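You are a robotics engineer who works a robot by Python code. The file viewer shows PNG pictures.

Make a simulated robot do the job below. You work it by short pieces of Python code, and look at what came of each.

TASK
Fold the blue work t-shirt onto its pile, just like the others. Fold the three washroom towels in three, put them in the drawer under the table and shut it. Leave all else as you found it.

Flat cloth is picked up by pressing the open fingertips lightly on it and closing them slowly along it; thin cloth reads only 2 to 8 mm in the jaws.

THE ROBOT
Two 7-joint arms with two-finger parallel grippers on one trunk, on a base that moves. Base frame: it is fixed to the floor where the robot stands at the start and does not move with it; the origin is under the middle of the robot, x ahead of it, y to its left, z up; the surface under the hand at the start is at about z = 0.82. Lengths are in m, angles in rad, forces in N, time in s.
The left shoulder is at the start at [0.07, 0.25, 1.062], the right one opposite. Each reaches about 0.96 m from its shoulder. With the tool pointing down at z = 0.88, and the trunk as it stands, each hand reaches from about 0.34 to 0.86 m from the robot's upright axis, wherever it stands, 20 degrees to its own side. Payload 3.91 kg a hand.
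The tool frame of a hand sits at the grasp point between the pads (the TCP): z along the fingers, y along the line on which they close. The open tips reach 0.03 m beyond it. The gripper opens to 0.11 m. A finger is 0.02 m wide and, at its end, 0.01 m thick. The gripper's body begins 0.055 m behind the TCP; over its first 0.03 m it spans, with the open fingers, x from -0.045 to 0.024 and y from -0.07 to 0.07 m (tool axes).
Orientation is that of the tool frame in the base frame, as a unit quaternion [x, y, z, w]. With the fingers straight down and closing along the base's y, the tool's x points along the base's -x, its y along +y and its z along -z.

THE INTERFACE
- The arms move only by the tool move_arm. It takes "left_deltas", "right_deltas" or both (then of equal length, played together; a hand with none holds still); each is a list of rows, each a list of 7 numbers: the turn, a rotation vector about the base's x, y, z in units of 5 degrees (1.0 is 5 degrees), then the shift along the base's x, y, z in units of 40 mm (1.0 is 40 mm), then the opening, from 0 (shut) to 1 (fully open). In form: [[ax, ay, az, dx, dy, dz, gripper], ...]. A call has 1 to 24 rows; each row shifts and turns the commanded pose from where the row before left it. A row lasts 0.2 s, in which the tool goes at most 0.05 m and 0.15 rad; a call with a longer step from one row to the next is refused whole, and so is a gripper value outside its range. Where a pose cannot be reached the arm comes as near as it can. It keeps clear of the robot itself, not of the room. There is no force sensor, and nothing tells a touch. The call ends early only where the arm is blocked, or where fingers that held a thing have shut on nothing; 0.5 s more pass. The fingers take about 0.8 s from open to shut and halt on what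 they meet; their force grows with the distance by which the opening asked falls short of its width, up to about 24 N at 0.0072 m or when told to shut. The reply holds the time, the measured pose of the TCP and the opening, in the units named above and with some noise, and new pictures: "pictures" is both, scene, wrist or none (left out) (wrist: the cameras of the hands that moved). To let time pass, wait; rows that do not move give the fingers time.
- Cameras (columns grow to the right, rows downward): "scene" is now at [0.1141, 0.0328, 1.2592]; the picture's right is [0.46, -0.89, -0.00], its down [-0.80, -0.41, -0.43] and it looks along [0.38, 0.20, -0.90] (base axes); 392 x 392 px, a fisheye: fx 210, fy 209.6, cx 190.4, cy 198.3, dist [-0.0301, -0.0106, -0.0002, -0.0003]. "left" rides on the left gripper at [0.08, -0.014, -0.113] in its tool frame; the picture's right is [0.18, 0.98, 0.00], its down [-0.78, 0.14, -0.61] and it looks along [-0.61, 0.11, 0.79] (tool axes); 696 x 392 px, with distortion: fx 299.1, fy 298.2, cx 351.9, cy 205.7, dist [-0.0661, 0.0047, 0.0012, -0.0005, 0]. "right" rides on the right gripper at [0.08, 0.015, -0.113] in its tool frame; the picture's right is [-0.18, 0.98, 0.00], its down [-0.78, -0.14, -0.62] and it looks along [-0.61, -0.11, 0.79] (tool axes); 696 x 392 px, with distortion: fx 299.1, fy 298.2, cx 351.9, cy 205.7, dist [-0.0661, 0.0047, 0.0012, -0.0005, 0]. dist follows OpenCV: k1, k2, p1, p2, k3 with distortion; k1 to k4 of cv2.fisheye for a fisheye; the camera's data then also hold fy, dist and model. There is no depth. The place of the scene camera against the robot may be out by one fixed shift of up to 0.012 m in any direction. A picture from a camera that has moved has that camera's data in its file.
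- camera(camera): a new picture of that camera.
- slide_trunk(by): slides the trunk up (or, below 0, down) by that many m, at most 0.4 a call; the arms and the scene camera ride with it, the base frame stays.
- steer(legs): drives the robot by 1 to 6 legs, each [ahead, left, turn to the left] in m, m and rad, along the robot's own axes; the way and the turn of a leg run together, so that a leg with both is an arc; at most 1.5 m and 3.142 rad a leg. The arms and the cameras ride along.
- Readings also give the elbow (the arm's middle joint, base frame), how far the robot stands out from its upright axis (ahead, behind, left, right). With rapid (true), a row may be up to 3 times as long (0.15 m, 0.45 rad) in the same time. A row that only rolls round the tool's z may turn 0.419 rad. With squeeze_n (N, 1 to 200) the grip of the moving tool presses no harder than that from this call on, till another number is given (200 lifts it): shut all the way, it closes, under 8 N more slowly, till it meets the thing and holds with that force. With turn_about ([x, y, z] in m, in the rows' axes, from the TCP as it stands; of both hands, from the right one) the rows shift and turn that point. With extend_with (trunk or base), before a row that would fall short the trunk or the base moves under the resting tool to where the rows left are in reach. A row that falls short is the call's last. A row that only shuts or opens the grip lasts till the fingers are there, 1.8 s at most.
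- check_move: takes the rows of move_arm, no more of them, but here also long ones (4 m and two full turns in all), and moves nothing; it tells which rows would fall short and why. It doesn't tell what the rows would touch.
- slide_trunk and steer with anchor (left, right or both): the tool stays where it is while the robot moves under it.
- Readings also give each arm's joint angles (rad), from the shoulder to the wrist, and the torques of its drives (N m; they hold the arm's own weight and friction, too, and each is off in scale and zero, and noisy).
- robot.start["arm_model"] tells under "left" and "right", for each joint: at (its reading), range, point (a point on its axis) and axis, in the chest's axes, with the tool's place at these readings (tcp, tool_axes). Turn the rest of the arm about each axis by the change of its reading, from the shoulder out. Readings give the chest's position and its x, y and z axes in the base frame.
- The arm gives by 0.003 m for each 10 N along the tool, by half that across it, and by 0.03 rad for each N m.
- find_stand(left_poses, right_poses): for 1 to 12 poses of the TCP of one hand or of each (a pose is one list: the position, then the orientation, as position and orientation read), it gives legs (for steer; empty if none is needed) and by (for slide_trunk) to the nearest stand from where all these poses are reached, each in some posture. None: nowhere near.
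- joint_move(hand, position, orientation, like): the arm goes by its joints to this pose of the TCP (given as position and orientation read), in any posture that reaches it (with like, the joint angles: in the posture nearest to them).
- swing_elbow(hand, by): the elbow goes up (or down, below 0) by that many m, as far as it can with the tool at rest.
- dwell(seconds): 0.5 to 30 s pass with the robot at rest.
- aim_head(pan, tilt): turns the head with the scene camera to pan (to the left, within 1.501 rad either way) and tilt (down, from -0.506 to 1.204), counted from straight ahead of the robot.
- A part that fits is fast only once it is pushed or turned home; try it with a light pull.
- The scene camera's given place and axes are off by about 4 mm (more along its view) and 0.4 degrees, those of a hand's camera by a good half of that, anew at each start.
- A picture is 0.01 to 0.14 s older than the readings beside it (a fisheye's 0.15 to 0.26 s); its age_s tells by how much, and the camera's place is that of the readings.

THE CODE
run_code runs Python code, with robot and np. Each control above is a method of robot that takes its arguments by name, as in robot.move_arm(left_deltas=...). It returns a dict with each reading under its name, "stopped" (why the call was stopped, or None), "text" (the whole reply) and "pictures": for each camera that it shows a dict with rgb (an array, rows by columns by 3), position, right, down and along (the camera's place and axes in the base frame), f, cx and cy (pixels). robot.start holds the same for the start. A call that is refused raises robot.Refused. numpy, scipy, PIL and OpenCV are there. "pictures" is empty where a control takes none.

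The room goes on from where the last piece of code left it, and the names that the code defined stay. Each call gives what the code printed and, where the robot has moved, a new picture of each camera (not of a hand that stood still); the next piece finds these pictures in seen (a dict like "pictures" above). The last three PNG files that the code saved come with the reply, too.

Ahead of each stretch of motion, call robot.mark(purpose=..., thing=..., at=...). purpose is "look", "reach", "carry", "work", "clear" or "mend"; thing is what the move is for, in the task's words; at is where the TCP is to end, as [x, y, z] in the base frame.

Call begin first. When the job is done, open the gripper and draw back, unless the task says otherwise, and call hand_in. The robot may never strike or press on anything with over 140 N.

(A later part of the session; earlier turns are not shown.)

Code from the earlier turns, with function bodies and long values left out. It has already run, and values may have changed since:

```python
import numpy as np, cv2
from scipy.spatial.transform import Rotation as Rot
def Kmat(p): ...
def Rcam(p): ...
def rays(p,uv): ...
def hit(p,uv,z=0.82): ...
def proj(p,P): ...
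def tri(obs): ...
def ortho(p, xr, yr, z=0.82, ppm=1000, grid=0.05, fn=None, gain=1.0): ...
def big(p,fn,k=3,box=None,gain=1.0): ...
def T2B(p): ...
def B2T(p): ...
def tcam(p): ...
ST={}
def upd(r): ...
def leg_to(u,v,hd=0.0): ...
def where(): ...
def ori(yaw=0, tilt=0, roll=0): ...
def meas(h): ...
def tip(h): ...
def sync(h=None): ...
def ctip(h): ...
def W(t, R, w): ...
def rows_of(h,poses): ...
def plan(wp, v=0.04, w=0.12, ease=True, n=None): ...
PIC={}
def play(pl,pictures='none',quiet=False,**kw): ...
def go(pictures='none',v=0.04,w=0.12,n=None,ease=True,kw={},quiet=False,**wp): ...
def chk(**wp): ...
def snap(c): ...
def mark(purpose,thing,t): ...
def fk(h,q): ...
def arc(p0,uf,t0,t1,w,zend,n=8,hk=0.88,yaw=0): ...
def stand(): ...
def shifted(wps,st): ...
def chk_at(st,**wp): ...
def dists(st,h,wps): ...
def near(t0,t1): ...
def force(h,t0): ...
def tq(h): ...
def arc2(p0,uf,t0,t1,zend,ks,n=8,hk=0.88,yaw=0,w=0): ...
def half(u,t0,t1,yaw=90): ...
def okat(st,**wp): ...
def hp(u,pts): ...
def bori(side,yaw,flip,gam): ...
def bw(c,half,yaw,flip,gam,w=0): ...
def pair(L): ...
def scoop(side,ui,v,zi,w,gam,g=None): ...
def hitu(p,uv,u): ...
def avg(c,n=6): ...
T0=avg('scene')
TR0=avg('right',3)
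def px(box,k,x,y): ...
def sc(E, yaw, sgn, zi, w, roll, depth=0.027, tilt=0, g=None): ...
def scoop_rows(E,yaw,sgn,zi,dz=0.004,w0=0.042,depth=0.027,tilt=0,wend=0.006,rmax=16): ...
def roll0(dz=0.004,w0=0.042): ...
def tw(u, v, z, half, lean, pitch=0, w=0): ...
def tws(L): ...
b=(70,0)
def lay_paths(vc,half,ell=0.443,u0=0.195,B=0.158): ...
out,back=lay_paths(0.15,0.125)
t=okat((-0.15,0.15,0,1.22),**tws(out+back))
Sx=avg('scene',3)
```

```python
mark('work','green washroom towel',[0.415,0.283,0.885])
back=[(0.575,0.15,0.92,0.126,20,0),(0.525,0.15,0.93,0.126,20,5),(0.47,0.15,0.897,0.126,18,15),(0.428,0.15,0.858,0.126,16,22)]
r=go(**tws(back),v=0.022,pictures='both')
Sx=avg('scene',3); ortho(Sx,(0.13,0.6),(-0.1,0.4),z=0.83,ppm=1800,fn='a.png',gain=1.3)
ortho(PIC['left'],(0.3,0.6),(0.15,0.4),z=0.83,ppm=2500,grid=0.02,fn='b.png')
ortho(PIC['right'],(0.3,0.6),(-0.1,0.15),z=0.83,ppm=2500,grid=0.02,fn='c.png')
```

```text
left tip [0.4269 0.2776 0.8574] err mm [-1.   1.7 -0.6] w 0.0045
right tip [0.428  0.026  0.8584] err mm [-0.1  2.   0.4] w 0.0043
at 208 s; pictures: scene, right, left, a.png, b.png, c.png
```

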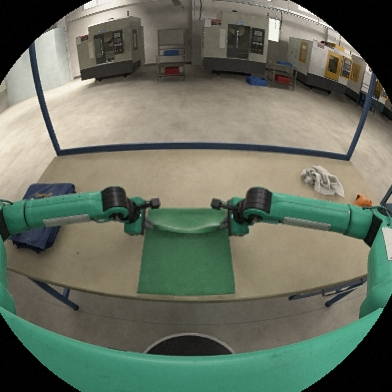

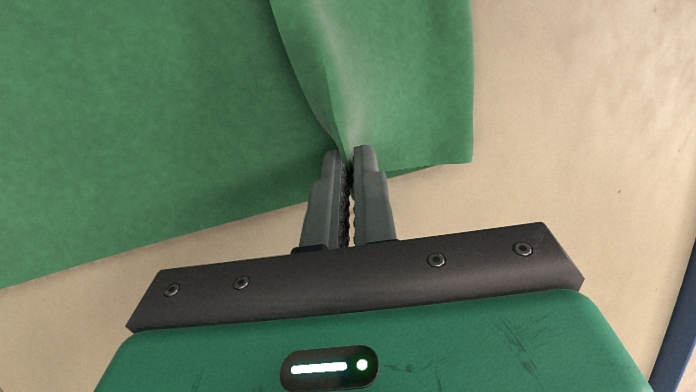

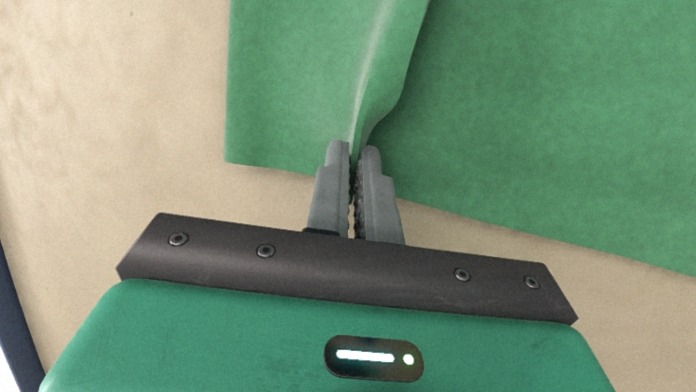

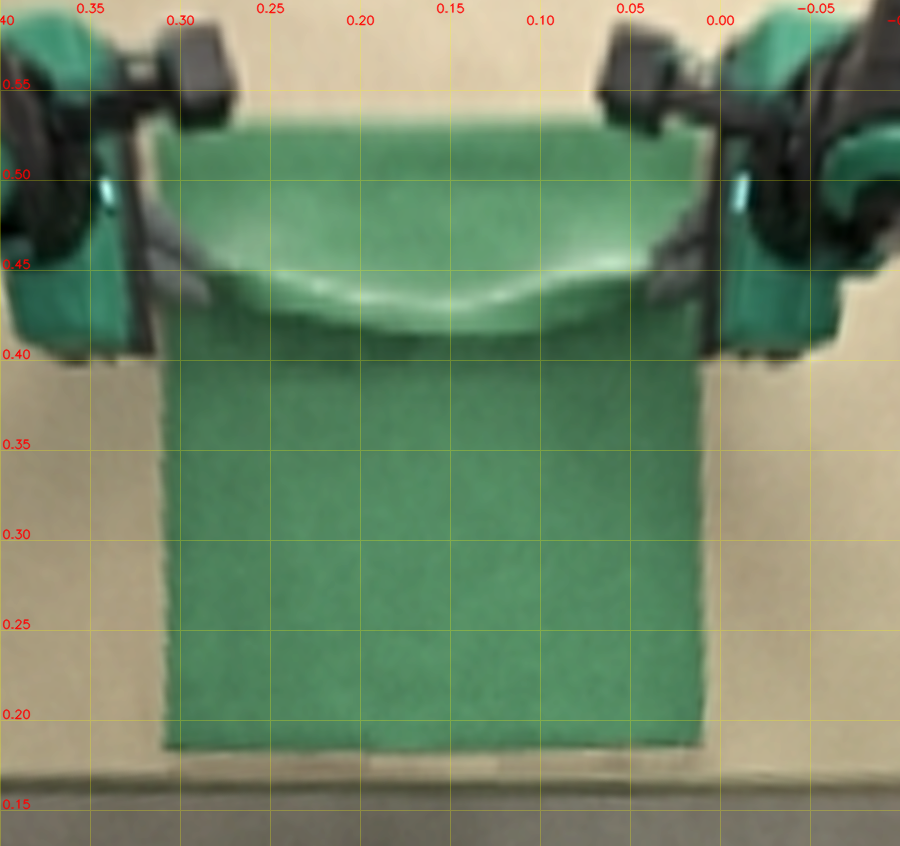

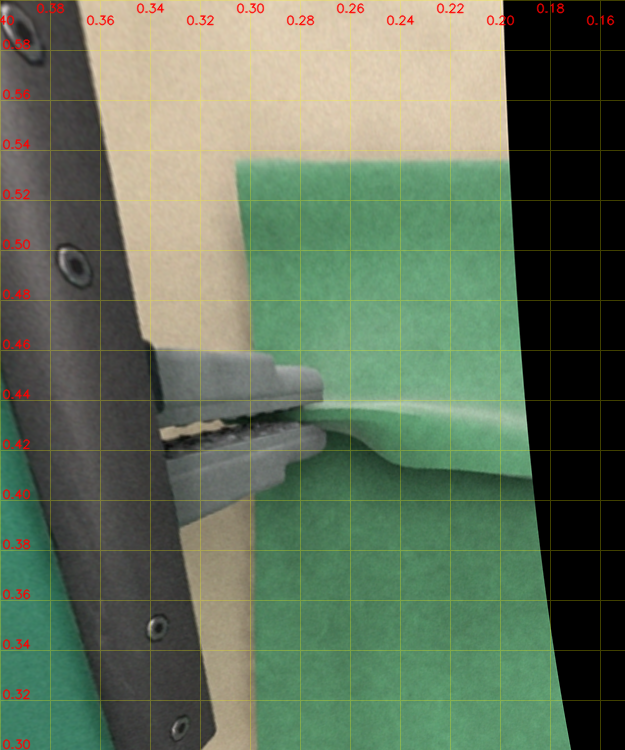

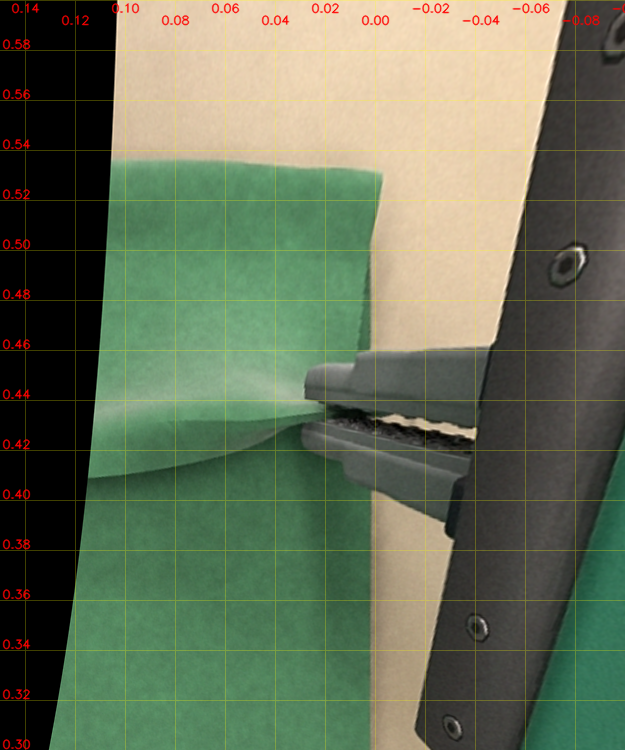

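```python
go(**tws([(0.412,0.15,0.845,0.128,16,22)]),n=2,quiet=True)
mark('clear','green washroom towel',[0.39,0.283,0.89])
go(**tws([(0.402,0.15,0.848,0.128,16,22,0.036)]),n=1,quiet=True)
mark('reach','green washroom towel',[0.2,0.283,0.89])
EL=(0.19,0.283); ER=(0.19,0.019)
w0=0.037; r0=roll0(0.004,w0)
wp=tws([(0.375,0.15,0.885,0.13,14,15,w0)])
wp['left'].append(sc(EL,90,-1,0.86,w0,r0,0.029,-5)); wp['right'].append(sc(ER,-90,1,0.86,w0,r0,0.029,-5))
c=chk(**wp)
if 'every row' in c['text']:
    r=go(**wp,v=0.04,pictures='both')
    Sx=avg('scene',3); ortho(Sx,(0.13,0.6),(-0.1,0.4),z=0.83,ppm=1800,fn='a.png',gain=1.3)
    ortho(PIC['left'],(0.12,0.58),(0.15,0.4),z=0.826,ppm=2200,grid=0.02,fn='b.png')
    ortho(PIC['right'],(0.12,0.58),(-0.1,0.15),z=0.826,ppm=2200,grid=0.02,fn='c.png')
```

```text
every row is in reach
left tip [0.1993 0.2851 0.8584] err mm [-1.2  2.1 -0. ] w 0.0356
right tip [0.2005 0.0209 0.8583] err mm [-0.   1.9 -0.1] w 0.0364
at 212 s; pictures: scene, right, left, a.png, b.png, c.png
```

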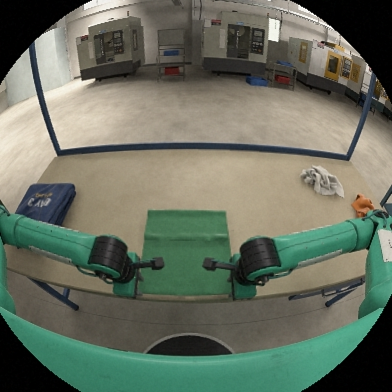

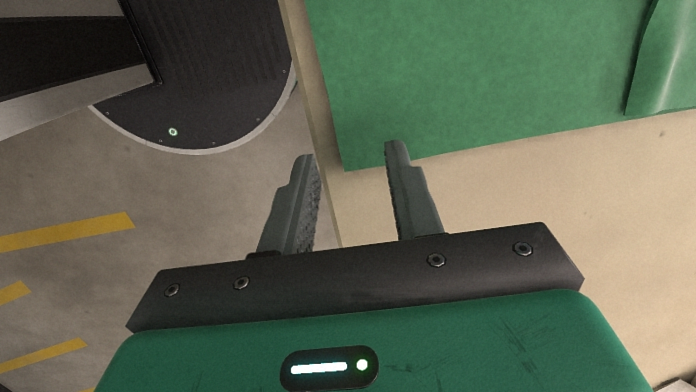

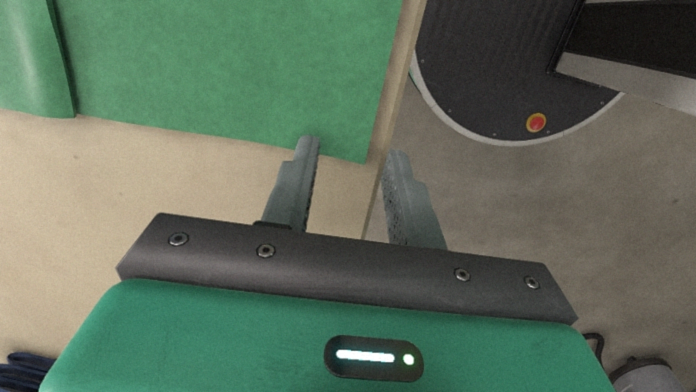

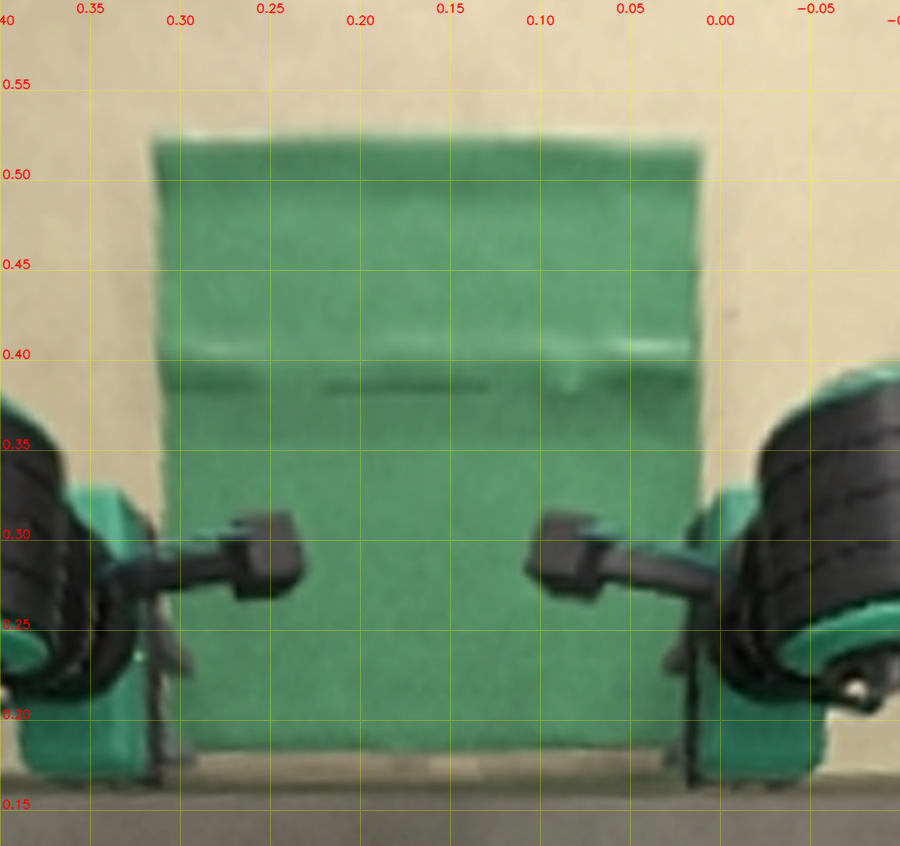

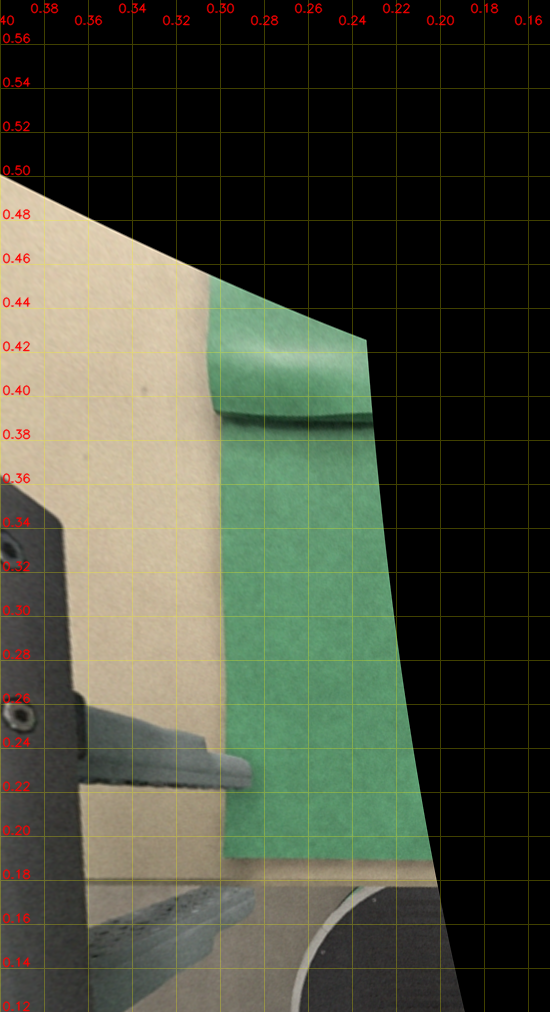

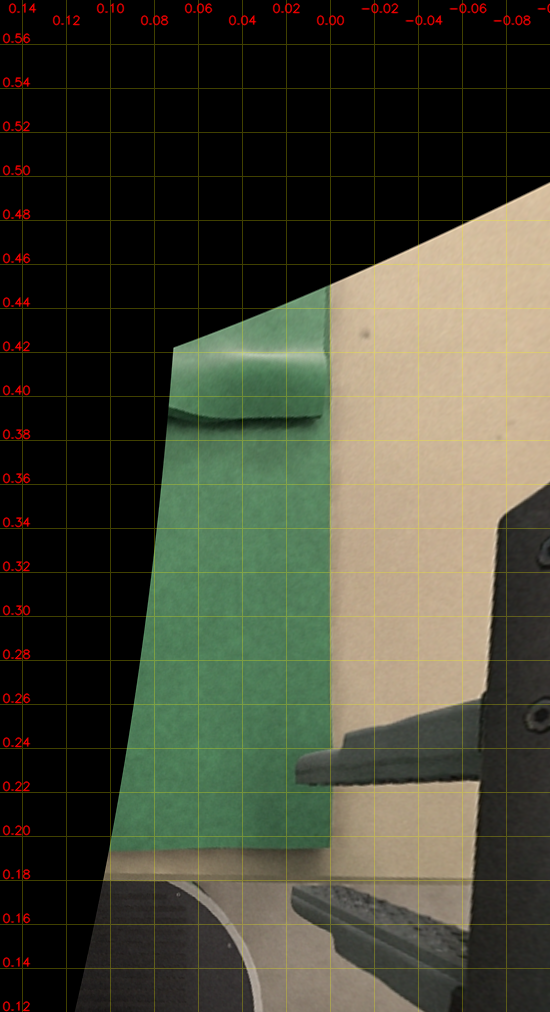

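```python
EL=(0.190,0.279); ER=(0.194,0.017)
mark('reach','green washroom towel',[0.2,0.28,0.853])
go(left=[sc(EL,90,-1,0.836,w0,r0,0.028,-3),sc(EL,90,-1,0.8245,w0,r0,0.028,-3)],right=[sc(ER,-90,1,0.836,w0,r0,0.028,-3),sc(ER,-90,1,0.8235,w0,r0,0.028,-3)],v=0.015)
mark('work','green washroom towel',[0.21,0.28,0.853])
play({'left':scoop_rows(EL,90,-1,0.8245,w0=w0,depth=0.028,tilt=-3),'right':scoop_rows(ER,-90,1,0.8235,w0=w0,depth=0.028,tilt=-3)})
f2=[(0.232,0.148,0.865,0.131,6,10),(0.30,0.148,0.92,0.131,10,0),(0.365,0.148,0.945,0.131,12,-10),(0.43,0.148,0.902,0.131,12,-22),(0.47,0.148,0.862,0.131,12,-30)]
c=chk(**tws(f2))
if min(ST['left_grip_width'],ST['right_grip_width'])>0.002 and 'every row' in c['text']:
    mark('work','green washroom towel',[0.485,0.285,0.888])
    r=go(**tws(f2),v=0.024,pictures='both')
    Sx=avg('scene',3); ortho(Sx,(0.25,0.65),(-0.1,0.4),z=0.833,ppm=1800,fn='a.png',gain=1.3)
    ortho(PIC['left'],(0.3,0.6),(0.15,0.4),z=0.832,ppm=2500,grid=0.02,fn='b.png')
    ortho(PIC['right'],(0.3,0.6),(-0.1,0.15),z=0.832,ppm=2500,grid=0.02,fn='c.png')
```

```text
left tip [0.1984 0.2805 0.8245] err mm [-1.2  1.6  1.5] w 0.0357
right tip [0.2035 0.0192 0.8228] err mm [-0.   2.1  0.9] w 0.0364
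left tip [0.2116 0.2805 0.8258] err mm [-3.4  1.6  2. ] w 0.0039
right tip [0.2179 0.0192 0.8235] err mm [-1.2  2.   0.7] w 0.0062
every row is in reach
left tip [0.4682 0.2808 0.861 ] err mm [-1.7  1.9 -1. ] w 0.0036
right tip [0.4698 0.0195 0.8617] err mm [-0.2  2.6 -0.2] w 0.0041
at 219 s; pictures: scene, right, left, a.png, b.png, c.png
```

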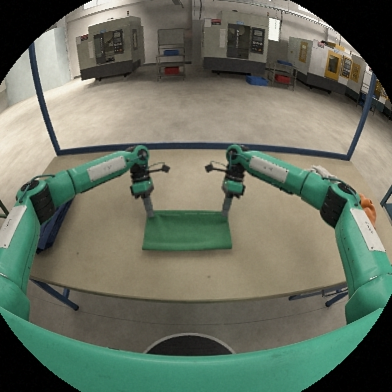

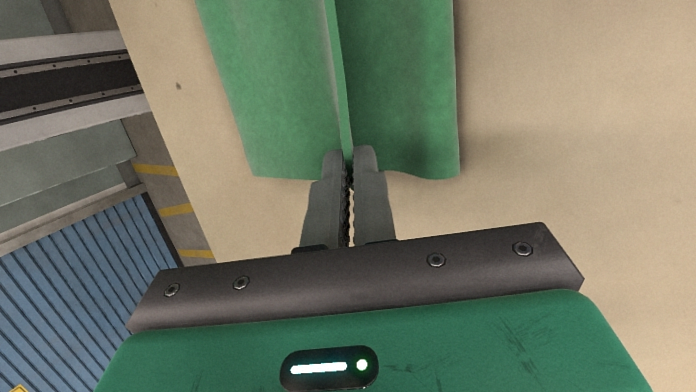

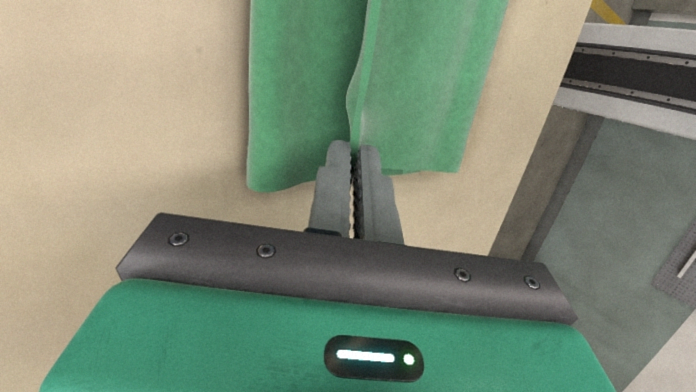

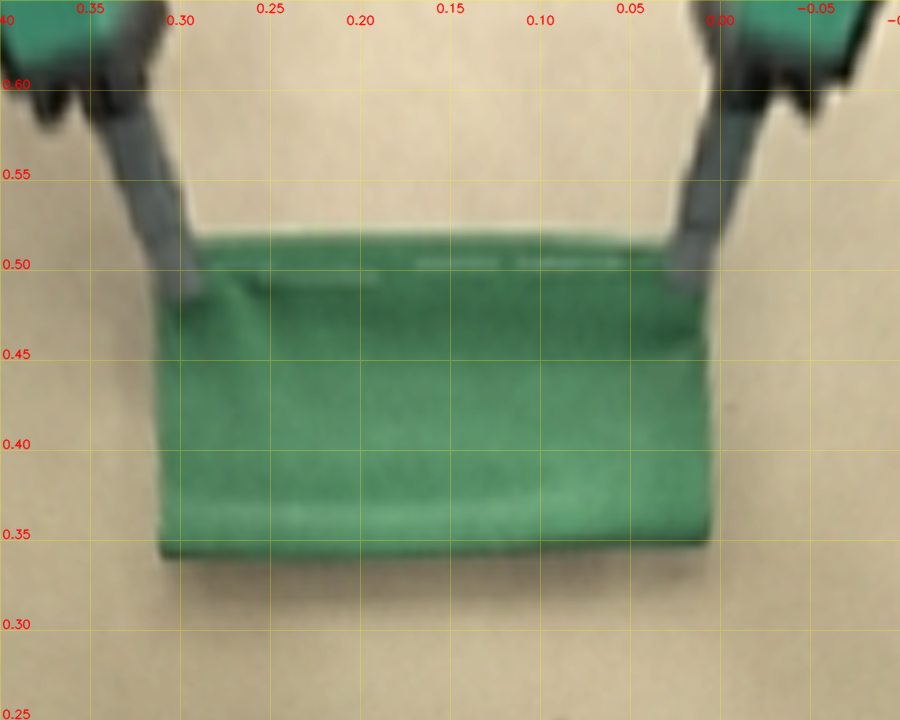

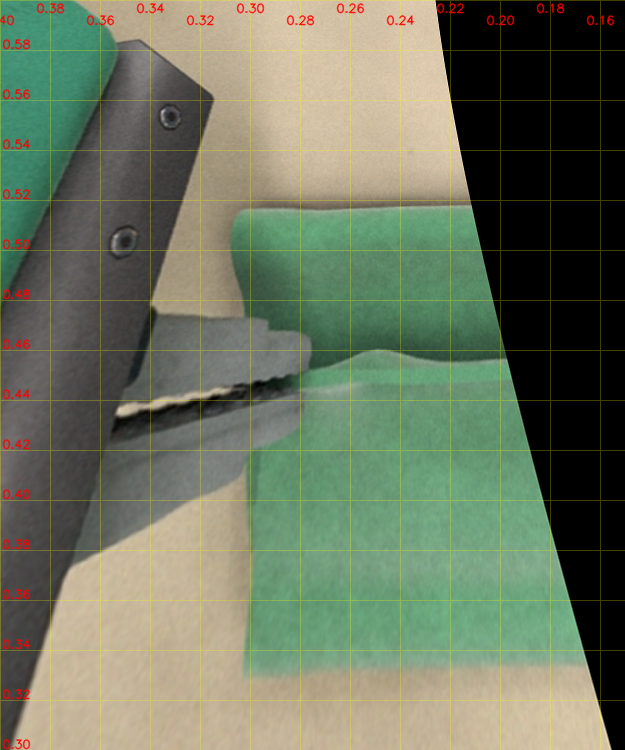

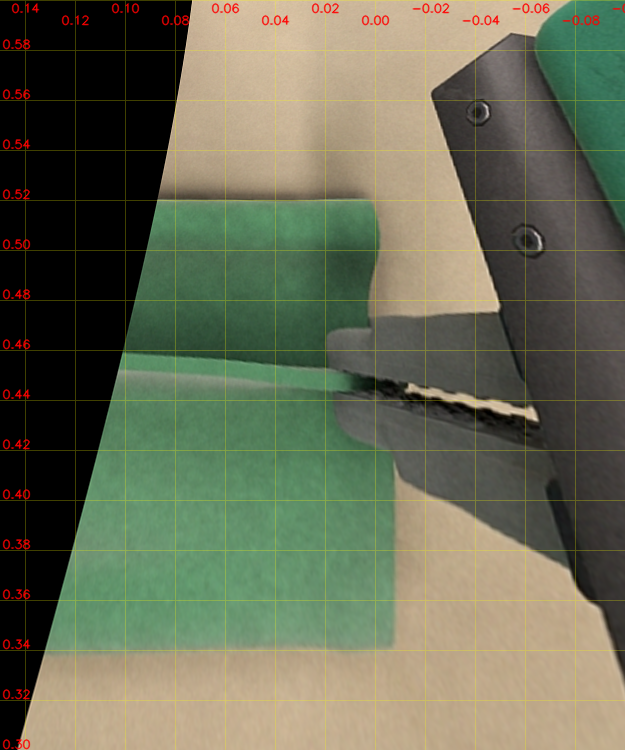

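```python
l,_=tw(0.492,0.148,0.856,0.131,12,-30); _,rr=tw(0.483,0.148,0.856,0.128,12,-30)
go(left=[l],right=[rr],n=2,quiet=True)
mark('clear','green washroom towel',[0.5,0.29,1.03])
l,_=tw(0.497,0.148,0.853,0.131,12,-28,0.022); _,rr=tw(0.49,0.148,0.853,0.128,12,-28,0.022)
go(left=[l],right=[rr],n=1,quiet=True)
r=go(**tws([(0.525,0.148,0.849,0.13,12,-22,0.024),(0.555,0.148,0.852,0.13,12,-15,0.026),(0.555,0.148,0.92,0.14,12,-5,0.035),(0.5,0.148,1.0,0.19,10,0,0.042)]),v=0.03,pictures='both')
Sx=avg('scene',3); ortho(Sx,(0.25,0.65),(-0.1,0.4),z=0.836,ppm=1800,fn='a.png',gain=1.3)
big(PIC['left'],'b.png',2,gain=1.2)
```

```text
left tip [0.4994 0.3403 0.9995] err mm [-0.4  2.4 -0.5] w 0.0417
right tip [ 0.4999 -0.0401  0.9991] err mm [ 0.1  1.9 -0.9] w 0.0412
at 223 s; pictures: scene, right, left, a.png, b.png
```

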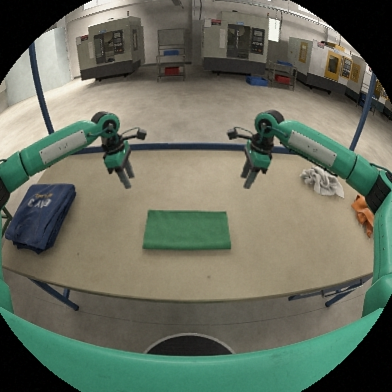

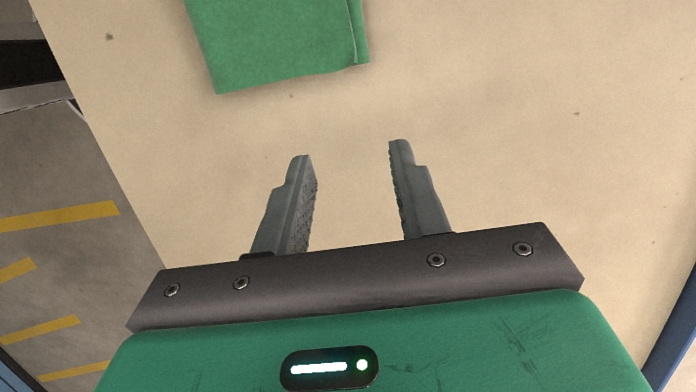

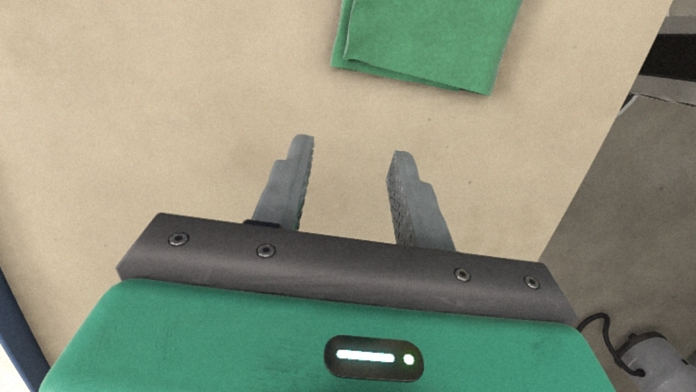

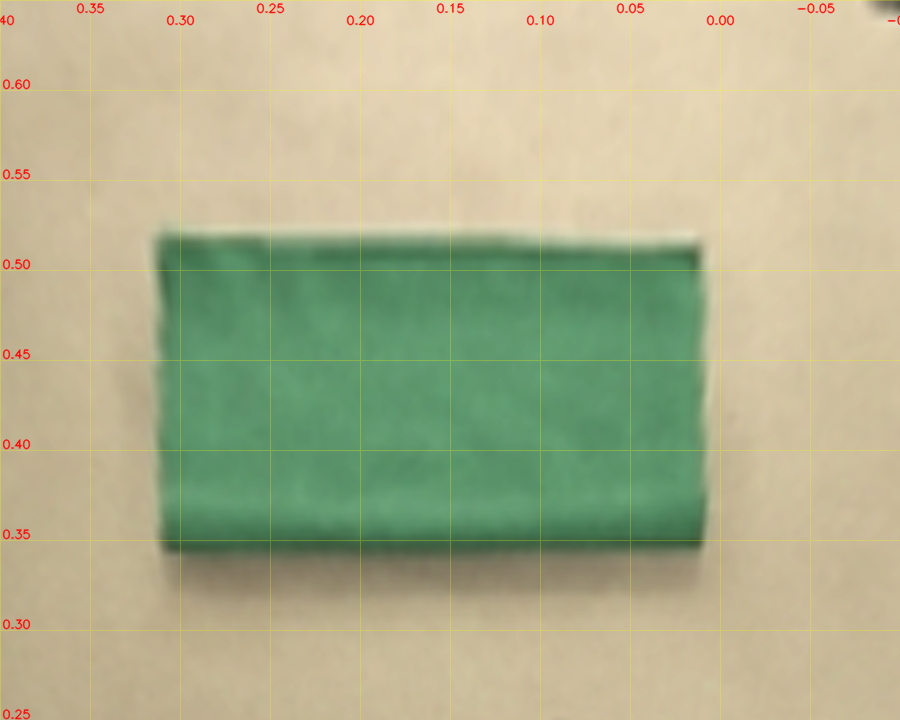

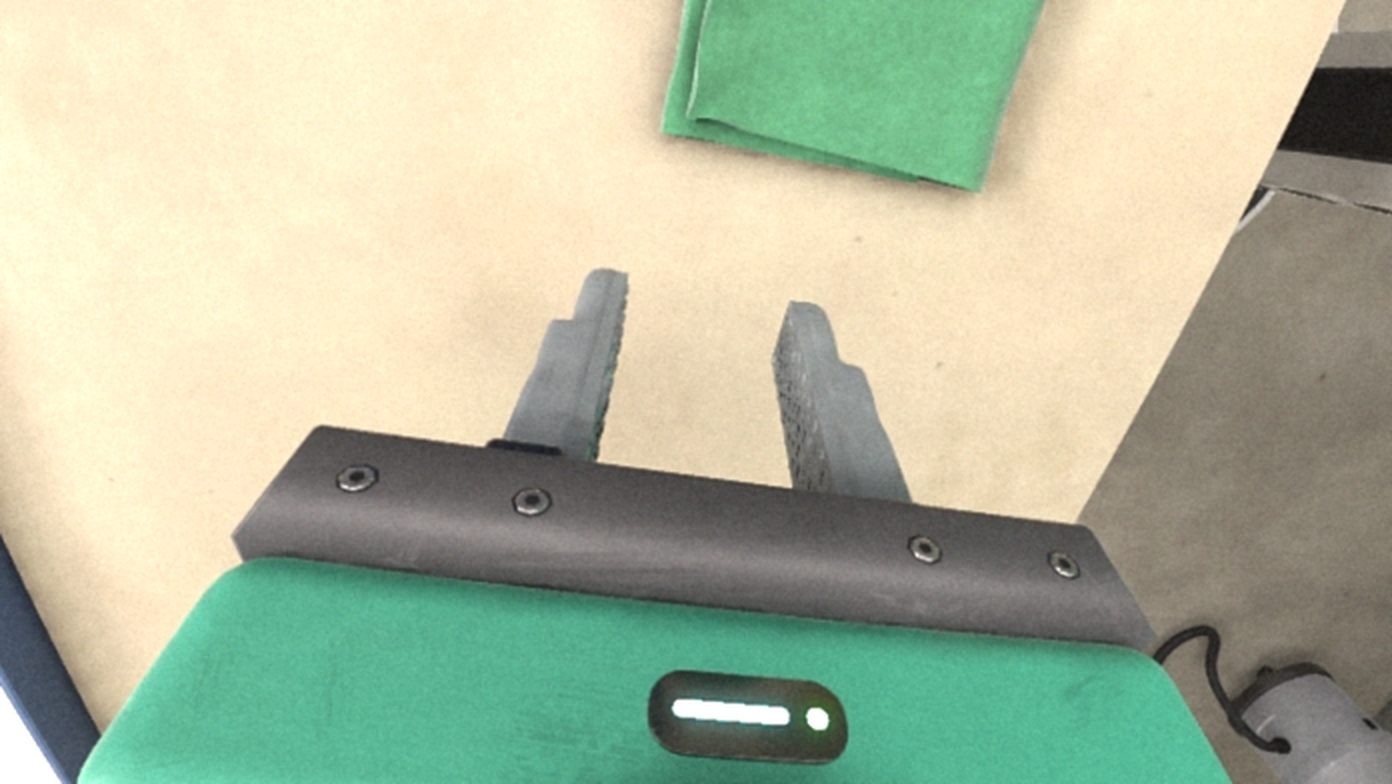

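```python
mark('reach','white washroom towel',[0.6,-0.62,1.03])
r=upd(robot.steer(legs=[leg_to(-0.04,-0.56,-0.15)])); sync(); where()
wl=[W([0.66,-0.50,1.03],ori(30,-12),0.042)]; wr=[W([0.55,-0.74,1.0],ori(-20,-12),0.042)]
c=chk(left=wl,right=wr)
if 'every row' in c['text']:
    r=go(left=wl,right=wr,w=0.14); 
    T1=avg('scene',4); TL1=avg('left',3); TR1=avg('right',3)
    ortho(T1,(0.3,0.95),(-0.95,-0.3),z=0.83,ppm=1500,fn='a.png',gain=1.1)
    ortho(TL1,(0.5,0.92),(-0.76,-0.34),z=0.828,ppm=2400,grid=0.02,fn='b.png',gain=0.9)
    ortho(TR1,(0.5,0.92),(-0.76,-0.34),z=0.828,ppm=2400,grid=0.02,fn='c.png',gain=1.1)
```

```text
base T [-0.045 -0.557] -0.15 chest z 1.2242 t 227.6
left [ 0.6349 -0.4594  1.0286] w 0.0417 z [-0.03 -0.17 -0.98] y [-0.99  0.16  0.  ] q [ 1.57  0.71 -1.58  1.54 -1.46  1.43 -0.75] elb [ 0.41 -0.13  1.22]
right [ 0.5742 -0.8453  1.0286] w 0.0412 z [ 0.03  0.17 -0.98] y [ 0.99 -0.16  0.  ] q [ 1.5   0.69 -1.48  1.55 -1.52  1.48 -0.71] elb [ 0.27 -1.1   1.2 ]
every row is in reach
left tip [ 0.6597 -0.4994  1.0304] err mm [-0.2  0.6  0.4] w 0.0417
right tip [ 0.5497 -0.7392  1.0003] err mm [-0.3  0.9  0.3] w 0.0412
at 230 s; pictures: scene, right, left, a.png, b.png, c.png
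```

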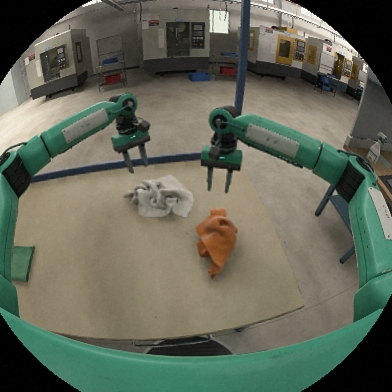

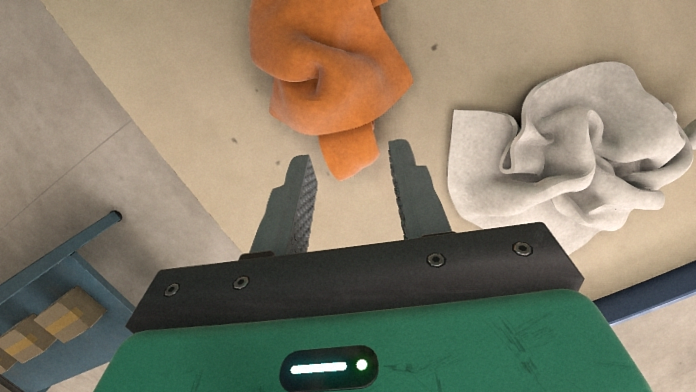

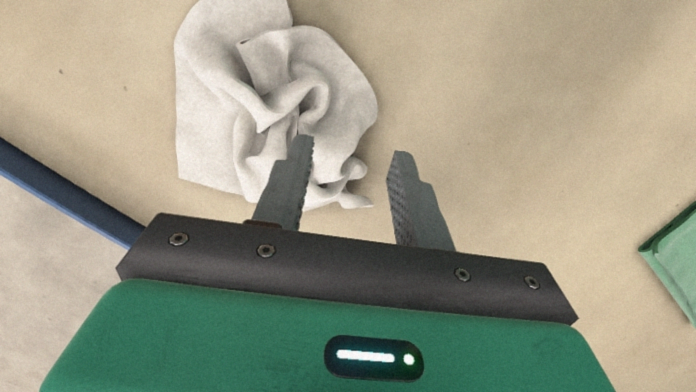

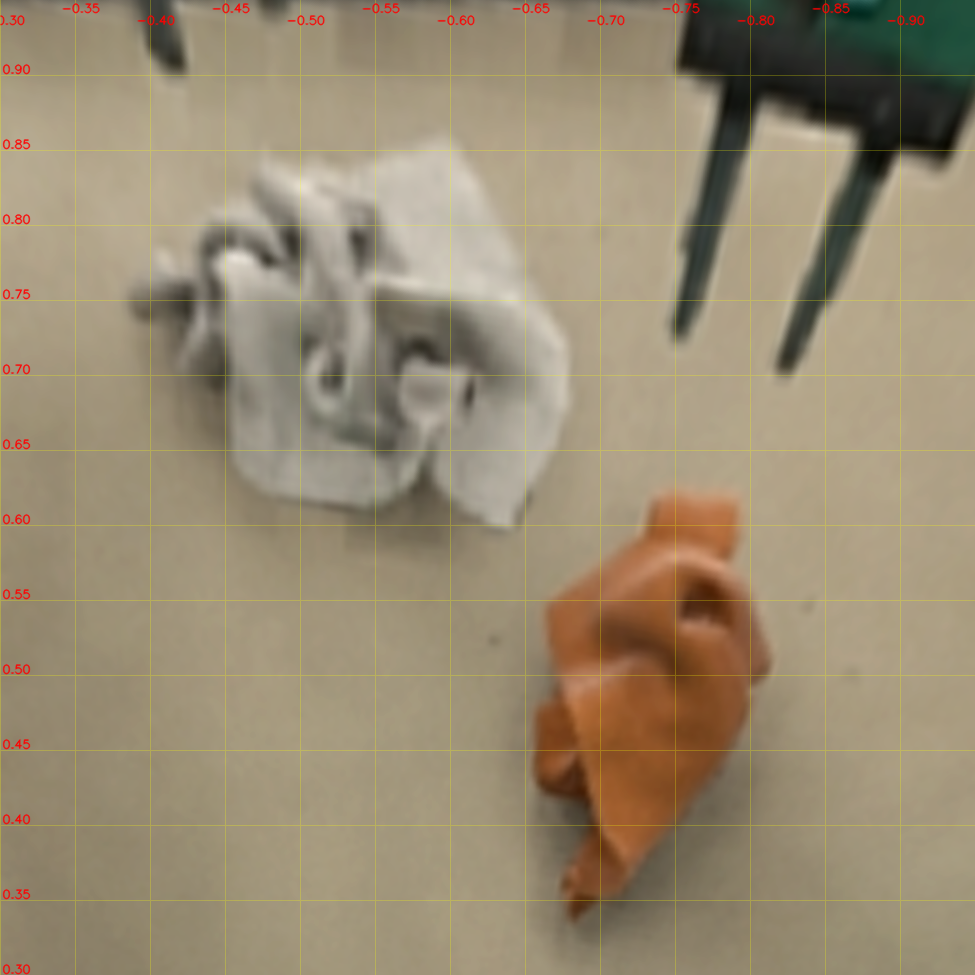

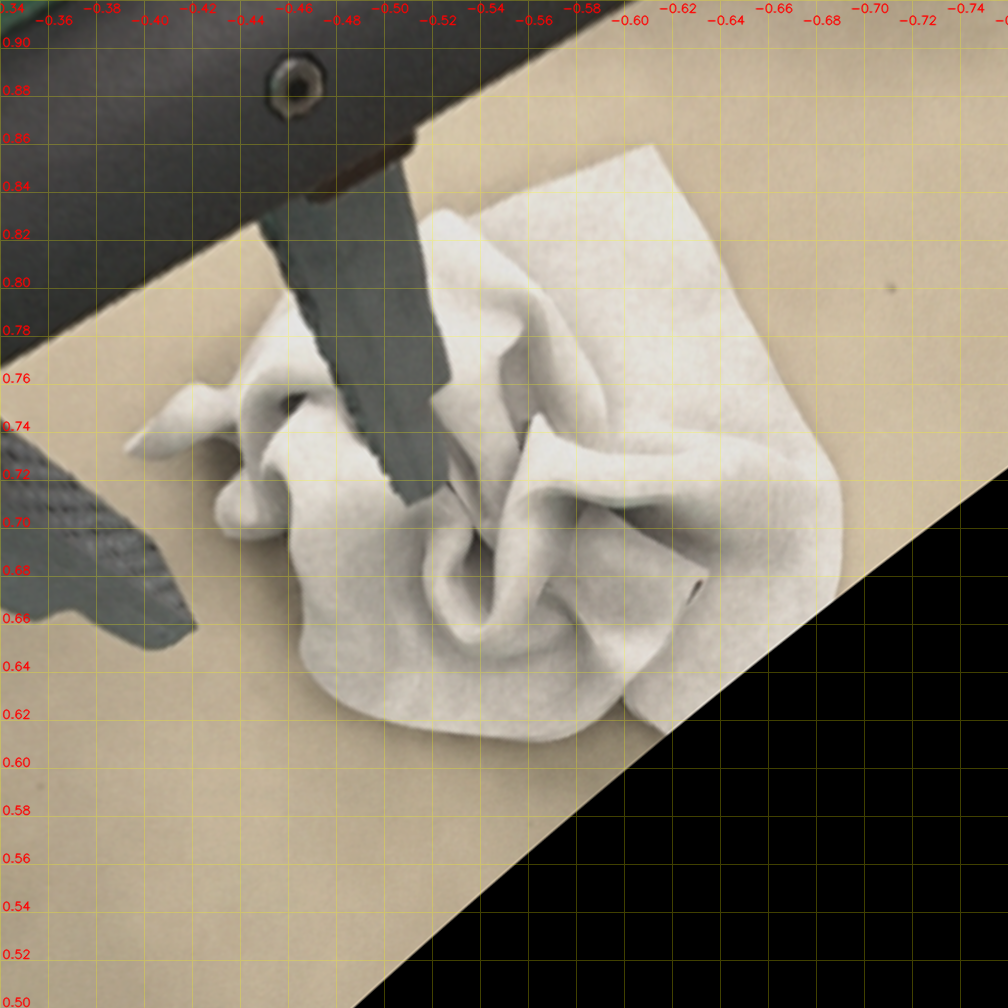

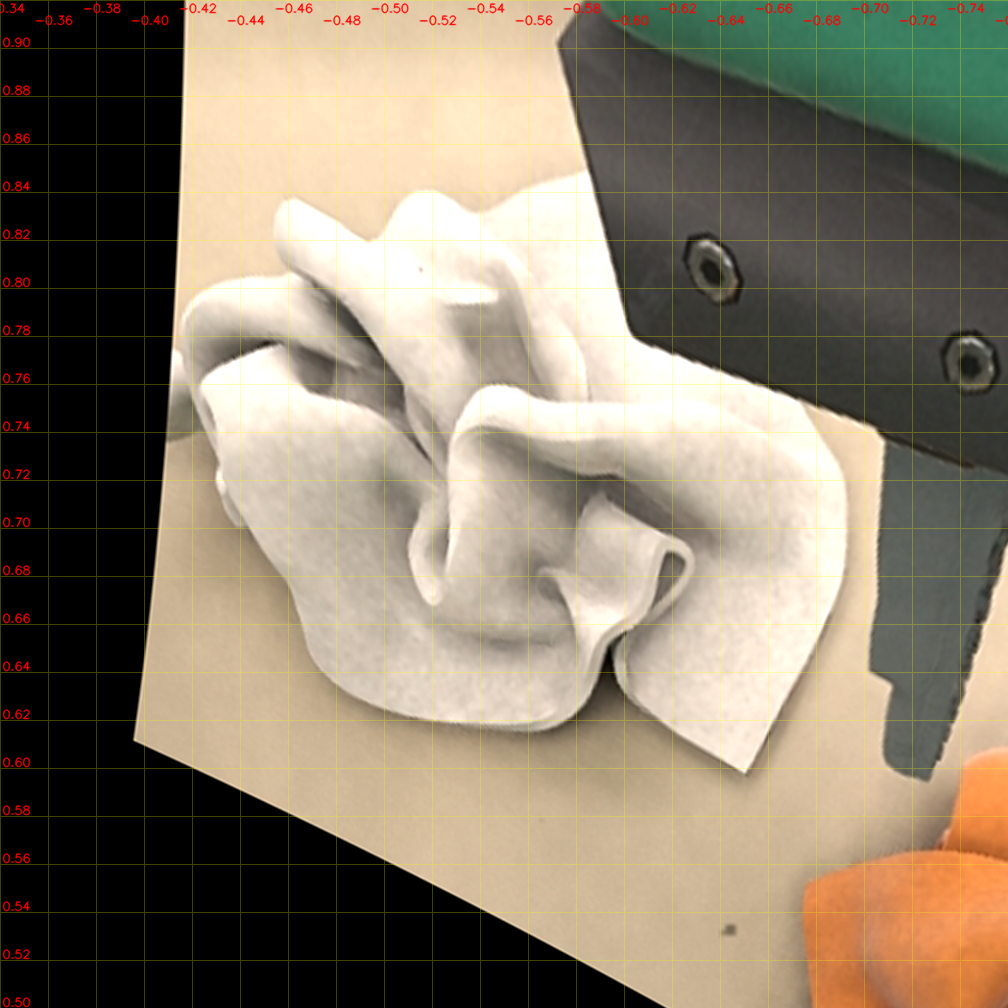

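```python
P2=np.array([0.859,-0.612]); d2=np.array([-0.88,-0.475]); P1=np.array([0.598,-0.650]); d1=np.array([0.895,-0.445])
EL=P2+0.017*d2; ER=P1+0.017*d1; yl=28.4; yr=-206.4
w0=0.04; r0=roll0(0.004,w0)
mark('reach','white washroom towel',[0.84,-0.62,0.895])
r=upd(robot.steer(legs=[leg_to(0.015,-0.61,-0.35)])); sync(); where()
wl=[W([0.80,-0.64,0.96],ori(25,0),w0),sc(EL,yl,1,0.865,w0,r0,0.029,0)]
wr=[W([0.58,-0.76,0.97],ori(-125,-10),w0),sc(ER,yr,-1,0.865,w0,r0,0.029,-5)]
c=chk(left=wl+[sc(EL,yl,1,0.825,w0,r0,0.029,0),sc(EL,yl,1,0.825,0.006,15,0.029,0)],right=wr+[sc(ER,yr,-1,0.825,w0,r0,0.029,-5),sc(ER,yr,-1,0.825,0.006,15,0.029,-5)])
if 'every row' in c['text']:
    r=go(left=wl,right=wr,w=0.14,pictures='wrist'); where()
    ortho(PIC['left'],(0.76,0.92),(-0.70,-0.52),z=0.828,ppm=4000,grid=0.02,fn='a.png',gain=0.9)
    ortho(PIC['right'],(0.54,0.70),(-0.74,-0.56),z=0.827,ppm=4000,grid=0.02,fn='b.png',gain=1.0)
```

```text
base T [ 0.017 -0.611] -0.345 chest z 1.2243 t 232.2
left [ 0.7237 -0.6865  1.0597] w 0.0417 z [-0.2  -0.07 -0.98] y [-0.33  0.95  0.  ] q [ 1.58  0.51 -1.52  1.25 -1.37  1.65 -1.7 ] elb [ 0.57 -0.35  1.23]
right [ 0.569  -0.9059  1.03  ] w 0.0412 z [-0.18  0.1  -0.98] y [ 0.52  0.85 -0.  ] q [ 1.5   0.44 -1.47  1.46 -1.45  1.7  -1.91] elb [ 0.29 -1.14  1.2 ]
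every row is in reach
left tip [ 0.8401 -0.6116  0.8629] err mm [ 0.4  0.6 -0.5] w 0.0417
right tip [ 0.6176 -0.6492  0.863 ] err mm [ 0.4  0.4 -0.4] w 0.0412
base T [ 0.017 -0.611] -0.345 chest z 1.2253 t 238.0
left [ 0.8413 -0.6136  0.8928] w 0.0417 z [-0.04  0.07 -1.  ] y [-0.47  0.88  0.08] q [ 1.41  0.4  -1.65  0.8  -1.61  1.44 -1.9 ] elb [ 0.56 -0.39  1.16]
right [ 0.6143 -0.65    0.8928] w 0.0412 z [ 0.11  0.03 -0.99] y [-0.44 -0.89 -0.08] q [ 1.3  -0.06 -1.58  1.28 -1.92  1.41  1.48] elb [ 0.37 -0.96  1.12]
at 238 s; pictures: scene, right, left, a.png, b.png
```

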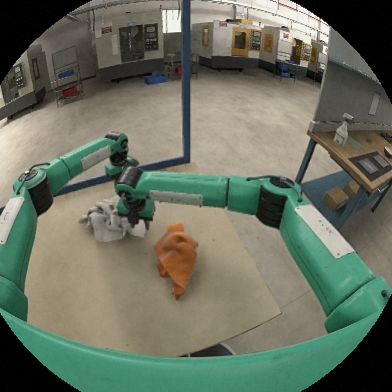

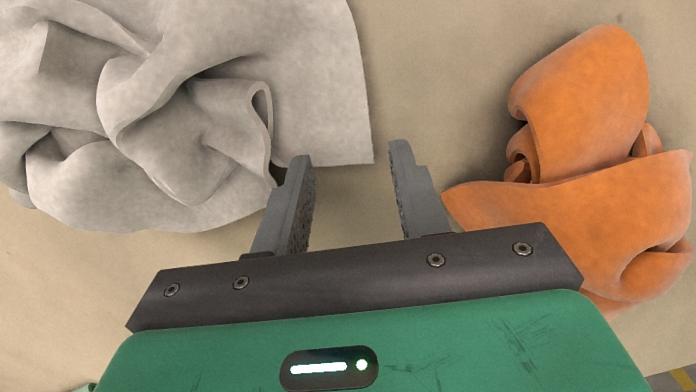

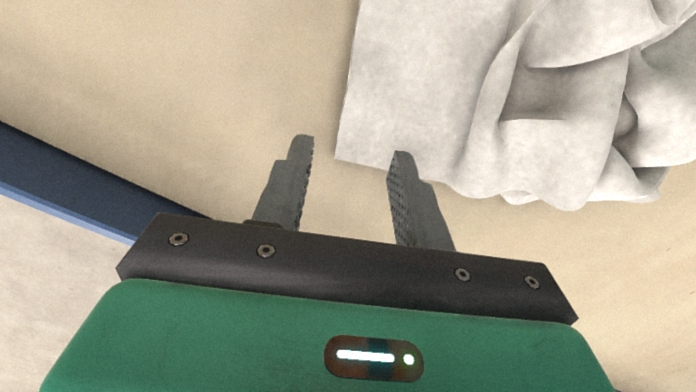

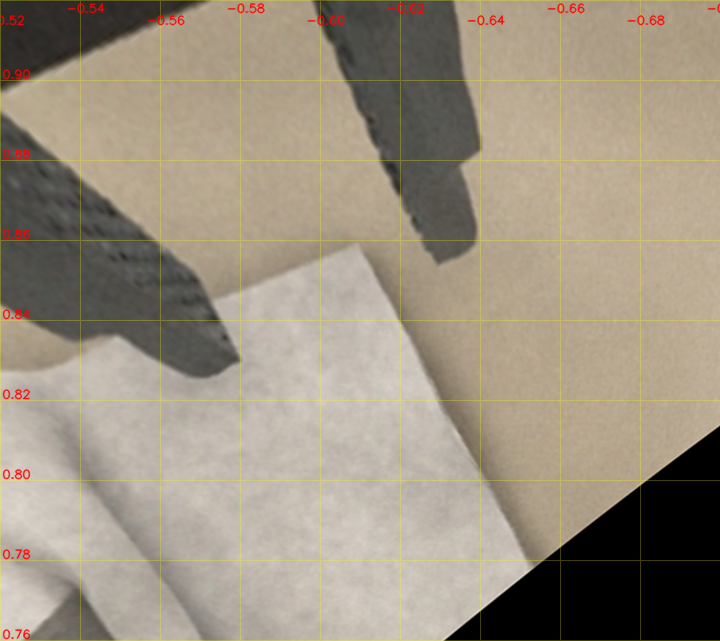

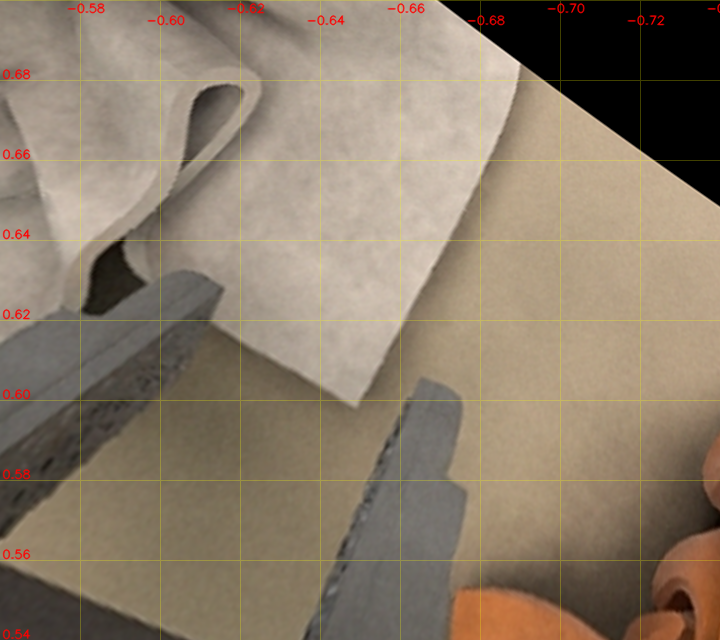

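```python
P2=np.array([0.859,-0.6095]); P1=np.array([0.598,-0.649]); EL=P2+0.018*d2; ER=P1+0.018*d1
go(left=[sc(EL,yl,1,0.838,w0,r0,0.029,0),sc(EL,yl,1,0.8265,w0,r0,0.029,0)],right=[sc(ER,yr,-1,0.838,w0,r0,0.029,-3),sc(ER,yr,-1,0.8245,w0,r0,0.029,-3)],v=0.015)
mark('work','white washroom towel',[0.83,-0.6,0.857])
play({'left':scoop_rows(EL,yl,1,0.8265,w0=w0,depth=0.029,tilt=0),'right':scoop_rows(ER,yr,-1,0.8245,w0=w0,depth=0.029,tilt=-3)})
def tw2(u,v,z,half,lean,ang,w=0):
    # ang: direction from the right hand to the left hand
    Rz=Rot.from_euler('z',ang-90,degrees=True); e=Rz.apply([0,1,0]); c=np.array([u,v,z])
    return W(c+half*e,Rz*ori(90,-lean),w),W(c-half*e,Rz*ori(-90,-lean),w)
def tws2(L):
    x=[tw2(*a) for a in L]; return dict(left=[a[0] for a in x],right=[a[1] for a in x])
wp=tws2([(0.70,-0.60,0.92,0.115,8,15),(0.66,-0.58,1.10,0.12,18,40),(0.63,-0.58,1.27,0.122,30,60),(0.60,-0.60,1.40,0.124,40,70)])
c=chk(**wp)
if min(ST['left_grip_width'],ST['right_grip_width'])>0.002 and 'every row' in c['text']:
    mark('work','white washroom towel',[0.65,-0.47,1.42])
    r=go(**wp,v=0.04,w=0.14,pictures='both'); where()
    Sx=avg('scene',3); big(Sx,'b.png',3,gain=1.1)
```

```text
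left tip [ 0.839  -0.6105  0.8286] err mm [ 0.  -0.3  3.7] w 0.0413
right tip [ 0.6175 -0.6493  0.8247] err mm [-0.5 -0.3  1.8] w 0.0412
left tip [ 0.8322 -0.5976  0.8293] err mm [ 1.2 -2.4  3.6] w 0.0048
right tip [ 0.6254 -0.6342  0.8249] err mm [-0.2 -0.5  1.1] w 0.0043
every row is in reach
left tip [ 0.6429 -0.4832  1.3993] err mm [ 0.5  0.2 -0.6] w 0.0043
right tip [ 0.5592 -0.7154  1.3996] err mm [ 1.6  1.3 -0.3] w 0.0043
base T [ 0.017 -0.611] -0.345 chest z 1.2241 t 246.0
left [ 0.6495 -0.4652  1.4224] w 0.0043 z [-0.22 -0.6  -0.77] y [-0.94  0.34 -0.  ] q [ 2.    0.99 -1.25  1.36 -0.8   1.86 -0.8 ] elb [ 0.48 -0.16  1.33]
right [ 0.5526 -0.7333  1.4227] w 0.0043 z [ 0.22  0.6  -0.77] y [ 0.94 -0.34  0.  ] q [ 1.81  0.23 -0.94  1.41 -1.25  1.6  -0.19] elb [ 0.33 -1.07  1.33]
at 247 s; pictures: scene, right, left, b.png
```

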